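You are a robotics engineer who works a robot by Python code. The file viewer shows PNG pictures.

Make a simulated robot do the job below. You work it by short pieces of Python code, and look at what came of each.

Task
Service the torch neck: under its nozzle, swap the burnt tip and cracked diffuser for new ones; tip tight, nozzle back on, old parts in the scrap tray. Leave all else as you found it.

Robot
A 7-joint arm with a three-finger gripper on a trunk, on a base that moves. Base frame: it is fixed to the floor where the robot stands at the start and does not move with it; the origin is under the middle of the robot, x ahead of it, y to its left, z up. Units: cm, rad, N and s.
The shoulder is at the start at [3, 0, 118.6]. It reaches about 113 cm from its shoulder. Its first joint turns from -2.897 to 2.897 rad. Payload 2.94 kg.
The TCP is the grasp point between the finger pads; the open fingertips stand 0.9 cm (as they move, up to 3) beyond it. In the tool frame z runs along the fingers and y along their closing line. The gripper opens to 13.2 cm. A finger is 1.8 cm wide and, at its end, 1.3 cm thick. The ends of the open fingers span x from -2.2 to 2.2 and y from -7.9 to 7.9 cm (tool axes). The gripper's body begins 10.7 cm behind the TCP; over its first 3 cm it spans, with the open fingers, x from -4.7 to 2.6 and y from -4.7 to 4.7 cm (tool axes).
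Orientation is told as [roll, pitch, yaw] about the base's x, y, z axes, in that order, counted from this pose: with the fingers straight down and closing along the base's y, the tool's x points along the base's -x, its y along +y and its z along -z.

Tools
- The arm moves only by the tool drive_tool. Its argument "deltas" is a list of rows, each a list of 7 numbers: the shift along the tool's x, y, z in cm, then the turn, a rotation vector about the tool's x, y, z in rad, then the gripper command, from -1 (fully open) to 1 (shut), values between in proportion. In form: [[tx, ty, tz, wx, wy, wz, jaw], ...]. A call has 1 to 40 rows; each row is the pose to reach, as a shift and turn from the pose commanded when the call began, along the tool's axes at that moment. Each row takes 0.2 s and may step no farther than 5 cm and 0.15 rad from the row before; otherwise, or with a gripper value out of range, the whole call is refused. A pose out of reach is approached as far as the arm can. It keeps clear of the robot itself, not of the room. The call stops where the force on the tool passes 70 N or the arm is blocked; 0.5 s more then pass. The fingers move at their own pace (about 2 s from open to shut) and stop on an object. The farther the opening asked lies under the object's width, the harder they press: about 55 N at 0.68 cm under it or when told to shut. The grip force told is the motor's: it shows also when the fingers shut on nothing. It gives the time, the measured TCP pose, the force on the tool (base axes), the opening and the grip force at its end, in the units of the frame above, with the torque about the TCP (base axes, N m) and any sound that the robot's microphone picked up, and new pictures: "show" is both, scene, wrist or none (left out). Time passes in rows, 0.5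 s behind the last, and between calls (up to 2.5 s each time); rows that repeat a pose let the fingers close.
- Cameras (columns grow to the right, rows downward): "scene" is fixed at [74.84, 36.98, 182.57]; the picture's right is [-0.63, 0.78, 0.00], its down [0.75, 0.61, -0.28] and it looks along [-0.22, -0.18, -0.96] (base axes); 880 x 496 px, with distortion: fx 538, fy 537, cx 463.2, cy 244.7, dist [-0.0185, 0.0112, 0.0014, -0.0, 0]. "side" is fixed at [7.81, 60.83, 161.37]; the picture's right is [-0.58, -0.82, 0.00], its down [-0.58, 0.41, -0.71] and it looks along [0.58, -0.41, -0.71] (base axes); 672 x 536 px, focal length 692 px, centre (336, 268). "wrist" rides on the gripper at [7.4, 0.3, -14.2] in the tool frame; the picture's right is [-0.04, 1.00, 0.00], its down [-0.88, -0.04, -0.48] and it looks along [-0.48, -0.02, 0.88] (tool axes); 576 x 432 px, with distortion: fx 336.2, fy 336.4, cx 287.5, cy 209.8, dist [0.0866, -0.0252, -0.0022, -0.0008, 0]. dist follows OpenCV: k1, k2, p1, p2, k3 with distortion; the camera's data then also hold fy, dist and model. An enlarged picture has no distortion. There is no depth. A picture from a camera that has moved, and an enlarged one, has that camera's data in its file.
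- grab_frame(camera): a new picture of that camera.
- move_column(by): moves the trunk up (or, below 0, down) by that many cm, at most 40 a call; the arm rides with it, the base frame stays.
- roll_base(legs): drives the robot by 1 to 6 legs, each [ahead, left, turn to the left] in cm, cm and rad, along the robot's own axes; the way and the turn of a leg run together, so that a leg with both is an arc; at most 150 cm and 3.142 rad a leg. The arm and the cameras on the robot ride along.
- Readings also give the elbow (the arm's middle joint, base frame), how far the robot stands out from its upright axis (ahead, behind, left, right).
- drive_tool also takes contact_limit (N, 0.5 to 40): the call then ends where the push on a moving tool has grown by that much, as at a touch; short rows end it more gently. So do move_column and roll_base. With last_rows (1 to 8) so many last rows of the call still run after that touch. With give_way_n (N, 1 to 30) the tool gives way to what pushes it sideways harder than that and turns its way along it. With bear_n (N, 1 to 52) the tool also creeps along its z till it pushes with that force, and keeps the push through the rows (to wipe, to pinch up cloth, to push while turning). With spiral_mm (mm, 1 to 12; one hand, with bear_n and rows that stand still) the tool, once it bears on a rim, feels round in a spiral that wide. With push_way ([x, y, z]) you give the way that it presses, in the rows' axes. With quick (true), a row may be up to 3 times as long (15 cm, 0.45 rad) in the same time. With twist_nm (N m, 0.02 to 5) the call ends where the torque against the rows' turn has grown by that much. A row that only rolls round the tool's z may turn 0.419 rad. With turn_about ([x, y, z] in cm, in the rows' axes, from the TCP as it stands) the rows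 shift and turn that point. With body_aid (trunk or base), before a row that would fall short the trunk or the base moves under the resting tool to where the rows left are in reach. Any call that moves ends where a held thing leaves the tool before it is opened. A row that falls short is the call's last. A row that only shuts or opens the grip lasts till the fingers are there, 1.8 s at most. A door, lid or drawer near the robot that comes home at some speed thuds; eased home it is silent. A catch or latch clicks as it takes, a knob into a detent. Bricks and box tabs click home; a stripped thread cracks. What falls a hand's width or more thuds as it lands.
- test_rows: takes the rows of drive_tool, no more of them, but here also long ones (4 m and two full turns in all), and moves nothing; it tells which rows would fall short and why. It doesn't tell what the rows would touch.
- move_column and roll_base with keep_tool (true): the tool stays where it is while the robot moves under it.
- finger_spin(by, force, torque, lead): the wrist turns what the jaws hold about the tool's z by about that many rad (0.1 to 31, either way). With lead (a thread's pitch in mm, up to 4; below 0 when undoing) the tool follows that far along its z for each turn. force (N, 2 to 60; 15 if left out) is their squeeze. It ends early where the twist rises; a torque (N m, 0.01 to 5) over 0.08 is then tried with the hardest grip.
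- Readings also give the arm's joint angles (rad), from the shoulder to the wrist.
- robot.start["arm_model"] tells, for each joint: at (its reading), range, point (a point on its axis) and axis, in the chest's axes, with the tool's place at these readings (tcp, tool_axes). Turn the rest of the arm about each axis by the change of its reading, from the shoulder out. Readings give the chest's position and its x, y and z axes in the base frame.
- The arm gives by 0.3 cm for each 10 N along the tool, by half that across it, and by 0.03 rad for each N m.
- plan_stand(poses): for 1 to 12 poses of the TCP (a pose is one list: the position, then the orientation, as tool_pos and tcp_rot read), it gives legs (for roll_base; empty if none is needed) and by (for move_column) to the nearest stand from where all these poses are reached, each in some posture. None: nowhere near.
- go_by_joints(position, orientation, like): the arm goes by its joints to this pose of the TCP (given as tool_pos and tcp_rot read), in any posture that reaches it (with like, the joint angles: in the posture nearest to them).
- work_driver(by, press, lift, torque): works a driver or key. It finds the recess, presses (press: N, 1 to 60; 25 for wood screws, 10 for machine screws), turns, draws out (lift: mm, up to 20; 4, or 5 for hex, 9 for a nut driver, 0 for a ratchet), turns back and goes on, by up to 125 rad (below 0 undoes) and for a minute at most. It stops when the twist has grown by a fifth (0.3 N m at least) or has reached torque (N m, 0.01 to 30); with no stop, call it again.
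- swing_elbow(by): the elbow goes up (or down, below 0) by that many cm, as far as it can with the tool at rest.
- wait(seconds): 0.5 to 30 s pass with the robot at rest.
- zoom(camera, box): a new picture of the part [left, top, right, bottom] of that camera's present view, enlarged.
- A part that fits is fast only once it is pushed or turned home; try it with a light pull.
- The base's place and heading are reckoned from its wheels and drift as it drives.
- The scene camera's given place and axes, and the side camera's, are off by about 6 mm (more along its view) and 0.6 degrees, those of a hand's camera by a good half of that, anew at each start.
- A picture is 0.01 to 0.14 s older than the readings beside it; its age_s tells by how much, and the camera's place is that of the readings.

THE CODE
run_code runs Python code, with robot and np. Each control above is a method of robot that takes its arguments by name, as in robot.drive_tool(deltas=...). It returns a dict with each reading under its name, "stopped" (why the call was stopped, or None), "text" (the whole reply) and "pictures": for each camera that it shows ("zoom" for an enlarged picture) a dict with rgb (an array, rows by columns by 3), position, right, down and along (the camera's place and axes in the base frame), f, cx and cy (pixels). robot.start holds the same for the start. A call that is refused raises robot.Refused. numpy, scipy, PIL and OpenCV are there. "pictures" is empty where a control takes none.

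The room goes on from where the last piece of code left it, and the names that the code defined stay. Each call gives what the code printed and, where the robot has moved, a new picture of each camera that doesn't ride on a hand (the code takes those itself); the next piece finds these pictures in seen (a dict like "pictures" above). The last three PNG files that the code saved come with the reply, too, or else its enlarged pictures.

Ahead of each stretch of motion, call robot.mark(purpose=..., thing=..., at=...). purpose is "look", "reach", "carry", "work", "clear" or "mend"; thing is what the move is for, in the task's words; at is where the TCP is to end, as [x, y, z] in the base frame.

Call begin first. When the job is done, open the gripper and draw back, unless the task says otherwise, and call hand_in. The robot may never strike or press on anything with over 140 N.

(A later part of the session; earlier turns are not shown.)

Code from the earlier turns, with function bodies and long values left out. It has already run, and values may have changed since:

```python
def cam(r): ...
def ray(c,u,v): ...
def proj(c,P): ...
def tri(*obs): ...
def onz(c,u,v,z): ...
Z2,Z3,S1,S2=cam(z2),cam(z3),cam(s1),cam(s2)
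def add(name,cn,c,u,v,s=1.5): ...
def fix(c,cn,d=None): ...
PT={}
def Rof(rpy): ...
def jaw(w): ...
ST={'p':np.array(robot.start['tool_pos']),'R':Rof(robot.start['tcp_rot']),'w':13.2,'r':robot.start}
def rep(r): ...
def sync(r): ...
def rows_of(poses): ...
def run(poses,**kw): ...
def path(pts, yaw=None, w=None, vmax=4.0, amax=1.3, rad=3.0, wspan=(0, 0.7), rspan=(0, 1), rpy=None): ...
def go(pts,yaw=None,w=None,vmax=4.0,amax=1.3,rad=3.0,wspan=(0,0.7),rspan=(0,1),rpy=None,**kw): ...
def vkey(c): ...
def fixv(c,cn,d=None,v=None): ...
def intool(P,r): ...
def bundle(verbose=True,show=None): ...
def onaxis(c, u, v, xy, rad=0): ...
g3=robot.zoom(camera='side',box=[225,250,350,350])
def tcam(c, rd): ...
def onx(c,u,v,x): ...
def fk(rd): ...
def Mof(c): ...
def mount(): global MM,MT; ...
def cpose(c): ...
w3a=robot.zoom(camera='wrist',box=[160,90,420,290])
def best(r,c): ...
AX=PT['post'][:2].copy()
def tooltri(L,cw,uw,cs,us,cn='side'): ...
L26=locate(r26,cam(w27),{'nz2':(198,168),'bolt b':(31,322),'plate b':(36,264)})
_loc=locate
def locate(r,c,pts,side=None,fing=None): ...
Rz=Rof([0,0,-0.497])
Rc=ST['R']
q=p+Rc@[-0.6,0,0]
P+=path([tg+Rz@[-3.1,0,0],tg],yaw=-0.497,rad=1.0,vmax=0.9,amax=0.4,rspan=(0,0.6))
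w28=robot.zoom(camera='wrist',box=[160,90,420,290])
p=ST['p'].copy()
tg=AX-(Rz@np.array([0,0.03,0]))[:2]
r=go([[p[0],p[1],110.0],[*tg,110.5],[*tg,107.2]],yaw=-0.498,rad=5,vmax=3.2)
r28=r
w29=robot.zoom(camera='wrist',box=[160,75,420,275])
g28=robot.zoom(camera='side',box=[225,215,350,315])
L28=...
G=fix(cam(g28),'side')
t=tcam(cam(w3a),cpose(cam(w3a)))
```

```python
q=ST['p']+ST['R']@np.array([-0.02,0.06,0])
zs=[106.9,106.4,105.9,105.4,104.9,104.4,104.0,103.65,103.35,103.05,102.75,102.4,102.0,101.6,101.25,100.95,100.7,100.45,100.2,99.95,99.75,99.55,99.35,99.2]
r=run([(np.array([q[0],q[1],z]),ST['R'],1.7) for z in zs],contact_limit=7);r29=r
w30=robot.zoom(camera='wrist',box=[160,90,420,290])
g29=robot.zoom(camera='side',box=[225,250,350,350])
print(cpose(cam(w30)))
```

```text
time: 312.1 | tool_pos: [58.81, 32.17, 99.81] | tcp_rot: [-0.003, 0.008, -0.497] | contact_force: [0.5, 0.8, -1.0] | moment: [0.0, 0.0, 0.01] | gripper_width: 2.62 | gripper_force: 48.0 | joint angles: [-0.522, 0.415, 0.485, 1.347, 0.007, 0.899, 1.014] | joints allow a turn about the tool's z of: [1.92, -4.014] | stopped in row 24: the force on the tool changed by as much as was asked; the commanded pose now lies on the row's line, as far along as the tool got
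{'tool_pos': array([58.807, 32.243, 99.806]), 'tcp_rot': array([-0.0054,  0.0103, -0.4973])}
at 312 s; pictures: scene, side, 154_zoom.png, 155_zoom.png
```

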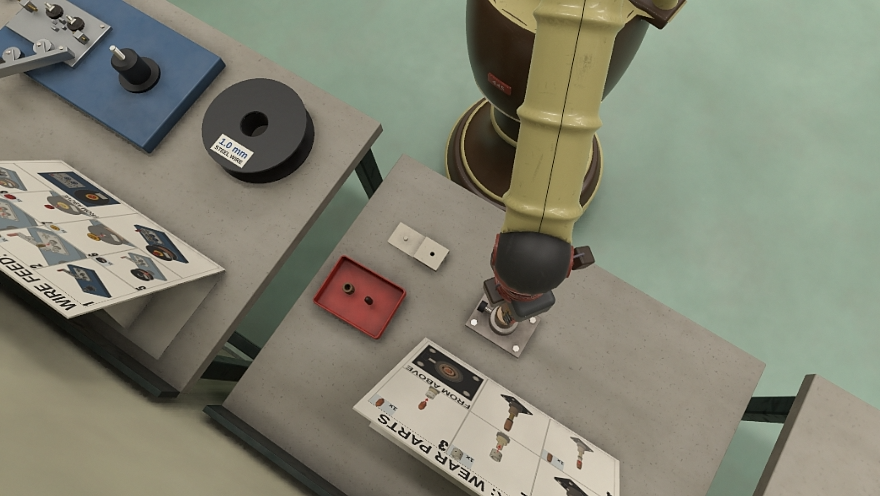

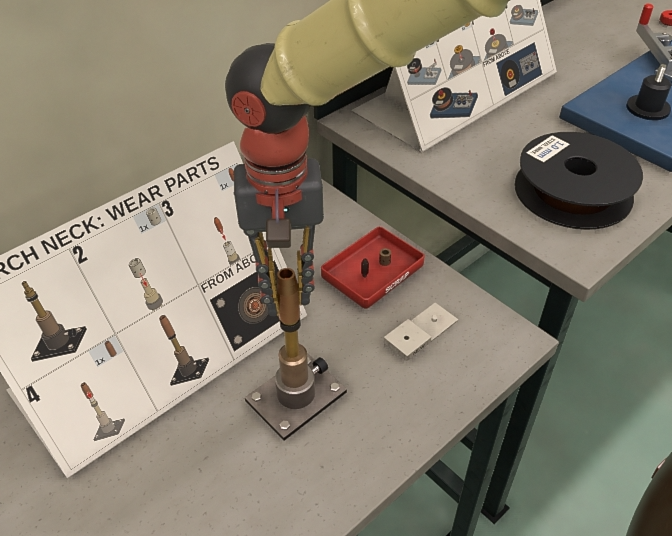

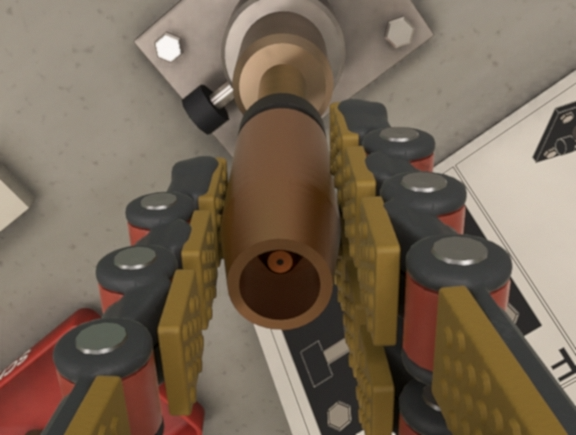

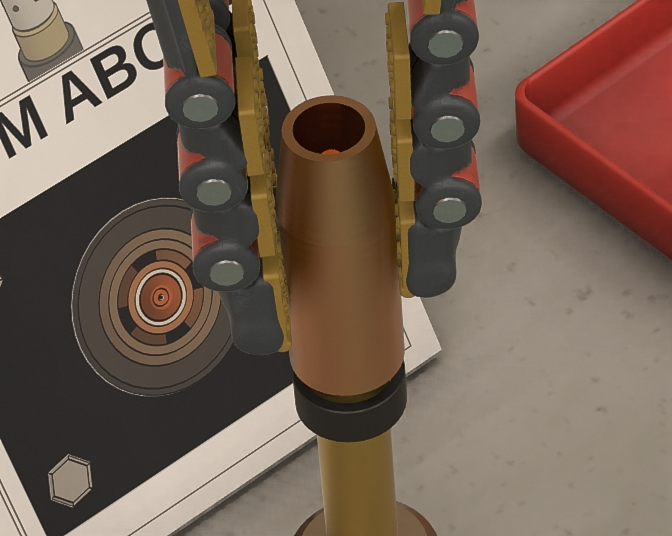

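```python
robot.mark(purpose='work',thing='nozzle',at=[*AX,99.0])
rows=[[0,0,float(z),0,0,0,1.0] for z in np.arange(0.2,2.61,0.2)]
r=robot.drive_tool(deltas=rows,contact_limit=36);rep(r);sync(r);ST['w']=0.0;r30=r
w31=robot.zoom(camera='wrist',box=[160,90,420,290])
g30=robot.zoom(camera='side',box=[225,250,350,350])
print(cpose(cam(w31)))
```

```text
time: 315.3 | tool_pos: [58.83, 32.29, 99.26] | tcp_rot: [-0.008, 0.005, -0.496] | contact_force: [-3.6, -0.3, 3.9] | moment: [0.01, 0.22, 0.02] | gripper_width: 2.62 | gripper_force: 47.6 | joint angles: [-0.522, 0.426, 0.489, 1.342, 0.002, 0.89, 1.018] | joints allow a turn about the tool's z of: [1.92, -4.014] | heard: snap | stopped in row 13: the force on the tool changed by as much as was asked; the commanded pose now lies on the row's line, as far along as the tool got
{'tool_pos': array([58.744, 32.268, 99.293]), 'tcp_rot': array([-0.0074,  0.004 , -0.497 ])}
at 315 s; pictures: scene, side, 158_zoom.png, 159_zoom.png
```

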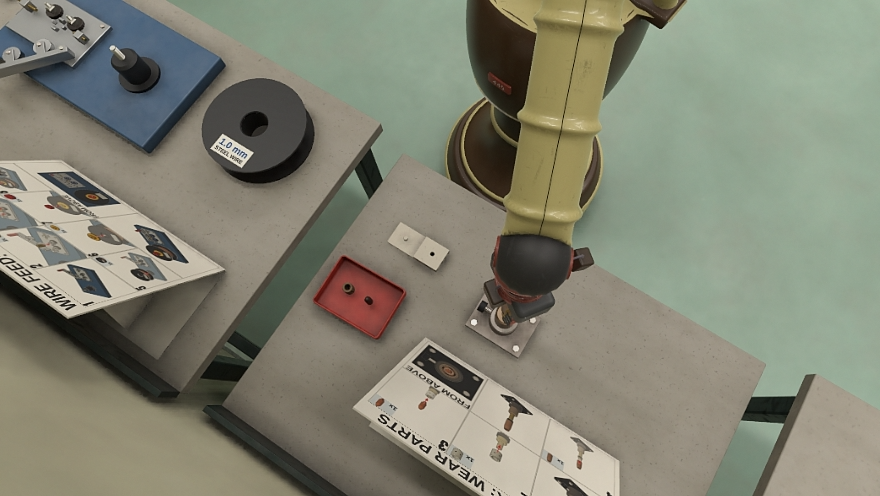

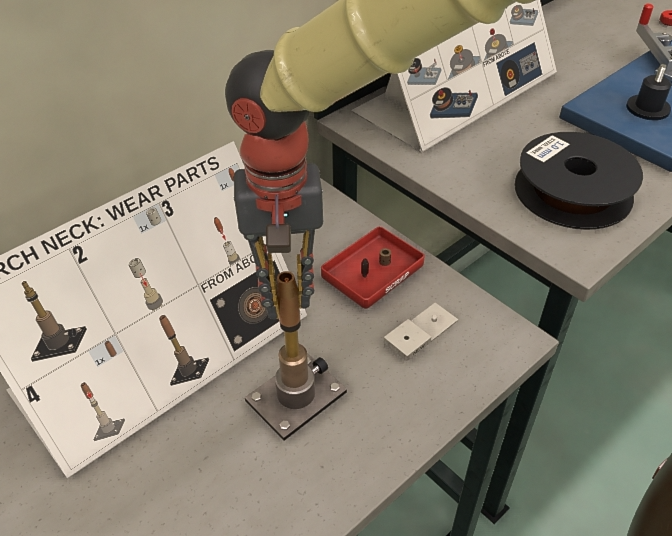

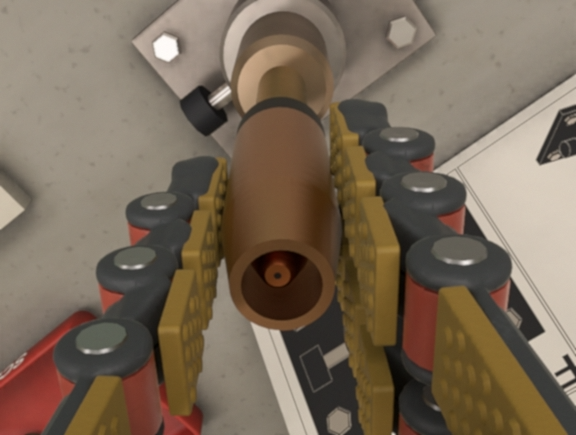

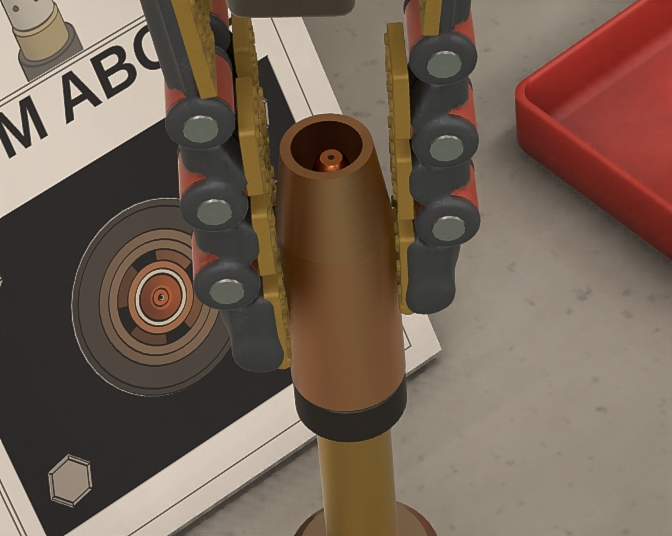

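```python
robot.mark(purpose='work',thing='nozzle',at=[*AX,99.4])
rows=[[0,0,float(z),0,0,0,1.0] for z in [-0.1,-0.2,-0.3,-0.38,-0.38,-0.38]]
r=robot.drive_tool(deltas=rows,contact_limit=13);rep(r);sync(r);r31=r
w32=robot.zoom(camera='wrist',box=[160,90,420,290])
g31=robot.zoom(camera='side',box=[225,250,350,350])
```

```text
time: 316.7 | tool_pos: [58.8, 32.28, 99.26] | tcp_rot: [-0.003, 0.001, -0.496] | contact_force: [-0.9, 0.4, -7.5] | mean force: [-1.17, 0.8, -6.6] | moment: [0.05, 0.06, 0.05] | gripper_width: 2.62 | gripper_force: 47.8 | joint angles: [-0.524, 0.414, 0.492, 1.353, 0.0, 0.88, 1.021] | joints allow a turn about the tool's z of: [1.92, -4.014]
at 317 s; pictures: scene, side, 162_zoom.png, 163_zoom.png
```

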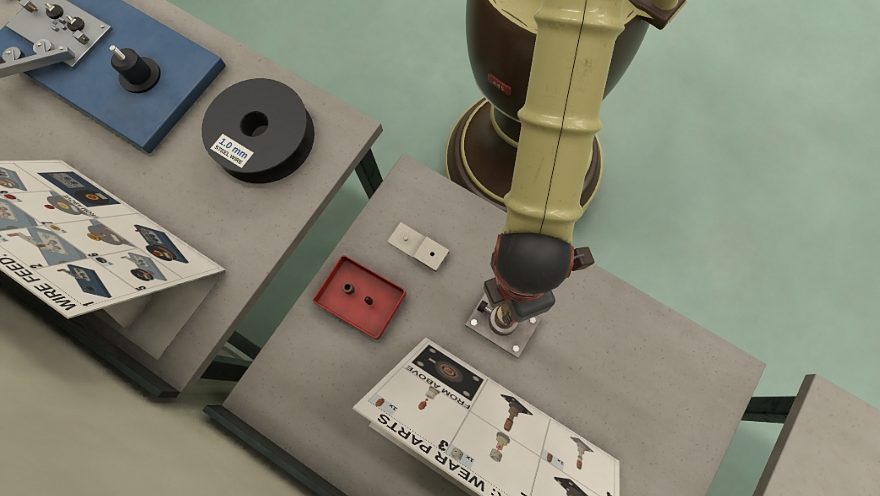

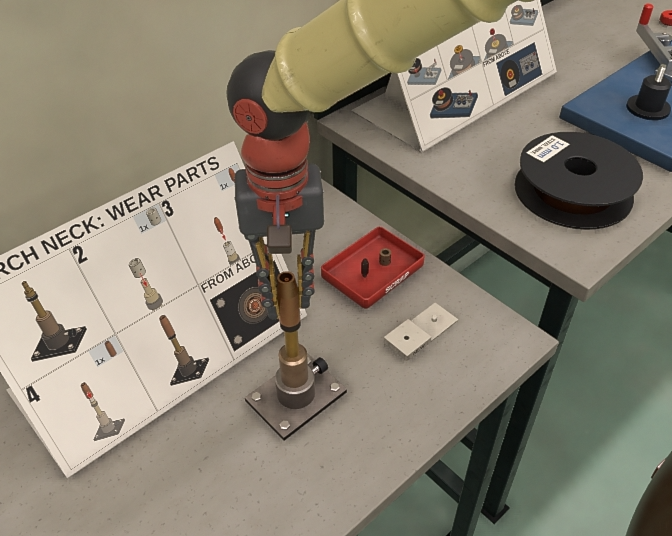

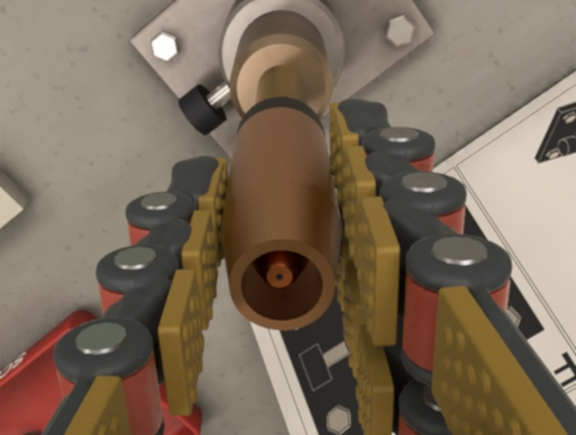

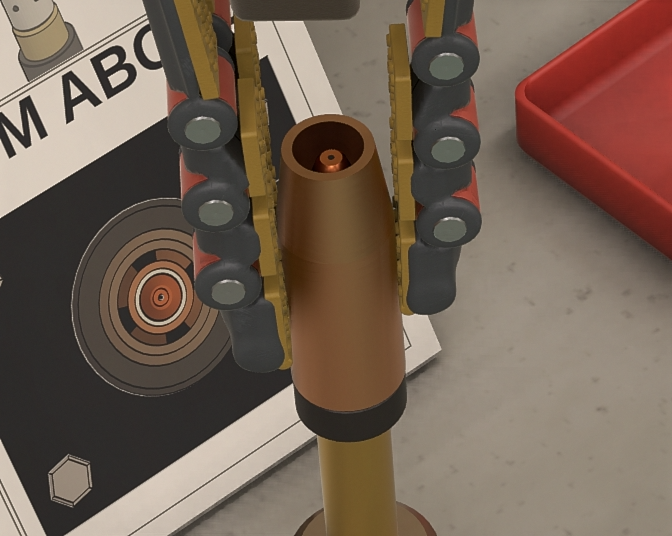

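```python
robot.mark(purpose='clear',thing='nozzle',at=[49,20,116])
ST['p']=np.array([58.8,32.25,99.47]);p=np.array([58.8,32.25,99.3])
r=run([(p,ST['R'],3.0),(p,ST['R'],5.5)])
assert r['gripper_width']>4.5
r=go([[p[0],p[1],112.0],[49,20,116]],yaw=-0.2,w=13.2,rad=5,vmax=3.2,rspan=(0.35,1))
f1=robot.zoom(camera='side',box=[225,250,350,350])
f2=robot.zoom(camera='scene',box=[440,275,570,365])
f3=robot.zoom(camera='scene',box=[300,240,460,345])
```

```text
time: 317.7 | tool_pos: [58.96, 32.36, 99.4] | tcp_rot: [-0.004, 0.001, -0.496] | contact_force: [-0.4, -1.0, -0.3] | moment: [-0.02, -0.05, -0.01] | gripper_width: 5.55 | gripper_force: 0.1 | joint angles: [-0.525, 0.421, 0.489, 1.346, 0.0, 0.887, 1.023] | joints allow a turn about the tool's z of: [1.92, -4.014]
time: 320.7 | tool_pos: [49.11, 20.21, 116.1] | tcp_rot: [0.004, -0.002, -0.208] | contact_force: [0.3, 0.3, 0.0] | moment: [-0.01, -0.03, 0.01] | gripper_width: 13.23 | gripper_force: 0.1 | joint angles: [-0.408, -0.047, 0.454, 1.679, 0.003, 1.047, 0.613] | joints allow a turn about the tool's z of: [2.269, -3.491]
at 321 s; pictures: scene, side, 167_zoom.png, 168_zoom.png, 169_zoom.png
```

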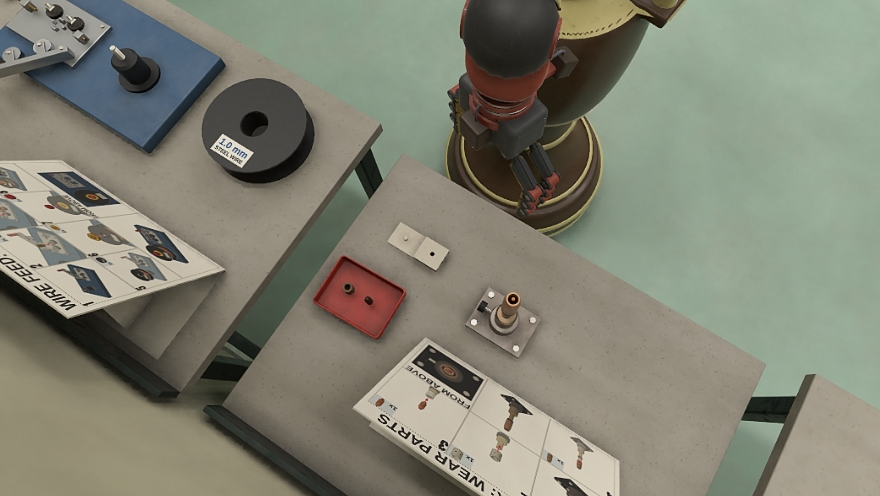

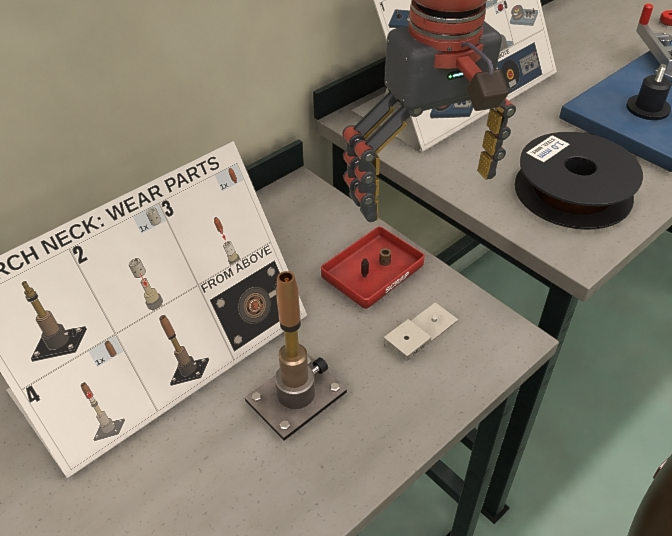

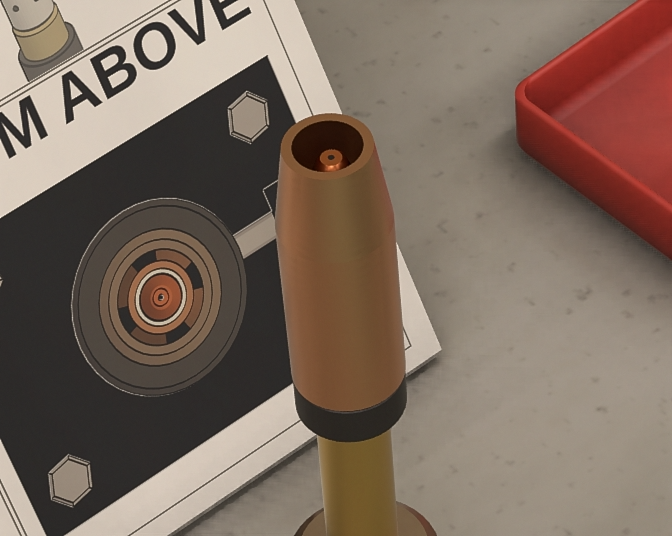

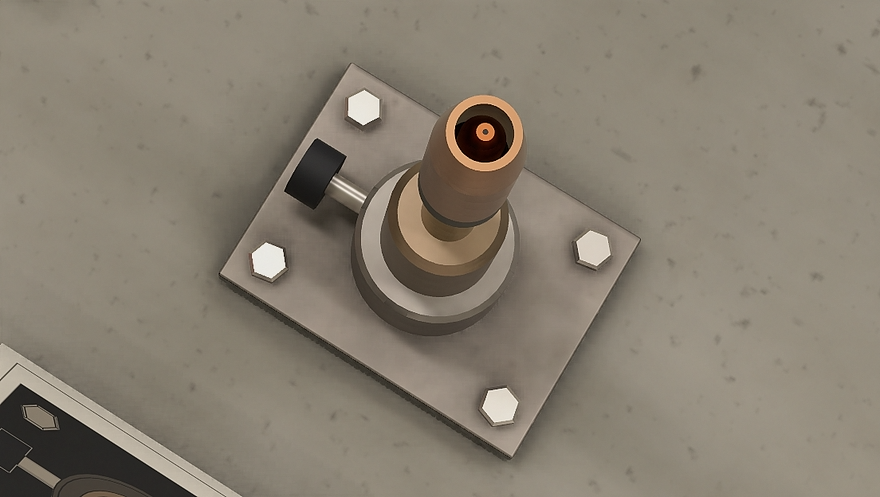

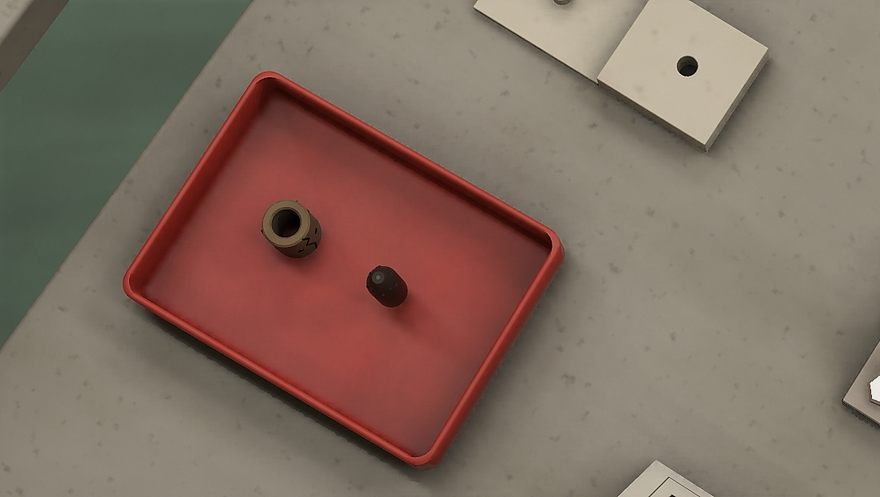

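```python
print('nozzle top now',tri((fix(cam(f1),'side'),327.5,146),(fix(cam(f2),'scene'),484.5,133)),'start',tri((fix(cam(g3),'side'),331,147.5),(fix(S1,'scene'),487,130)))
print('tip top now',tri((fix(cam(f1),'side'),331,157),(fix(cam(f2),'scene'),485.5,131.5)),'start',PT['old top'])
```

```text
nozzle top now (array([ 58.9 ,  32.23, 100.86]), [0.0, 0.0]) start (array([ 58.79,  32.22, 100.89]), [0.01, 0.01])
tip top now (array([ 58.8 ,  32.21, 100.58]), [0.01, 0.01]) start [ 58.79005078  32.2177863  100.56710251]
at 321 s; pictures: none, as the robot has not moved
```

Request:
hand_in()

```text
Handed in.
```

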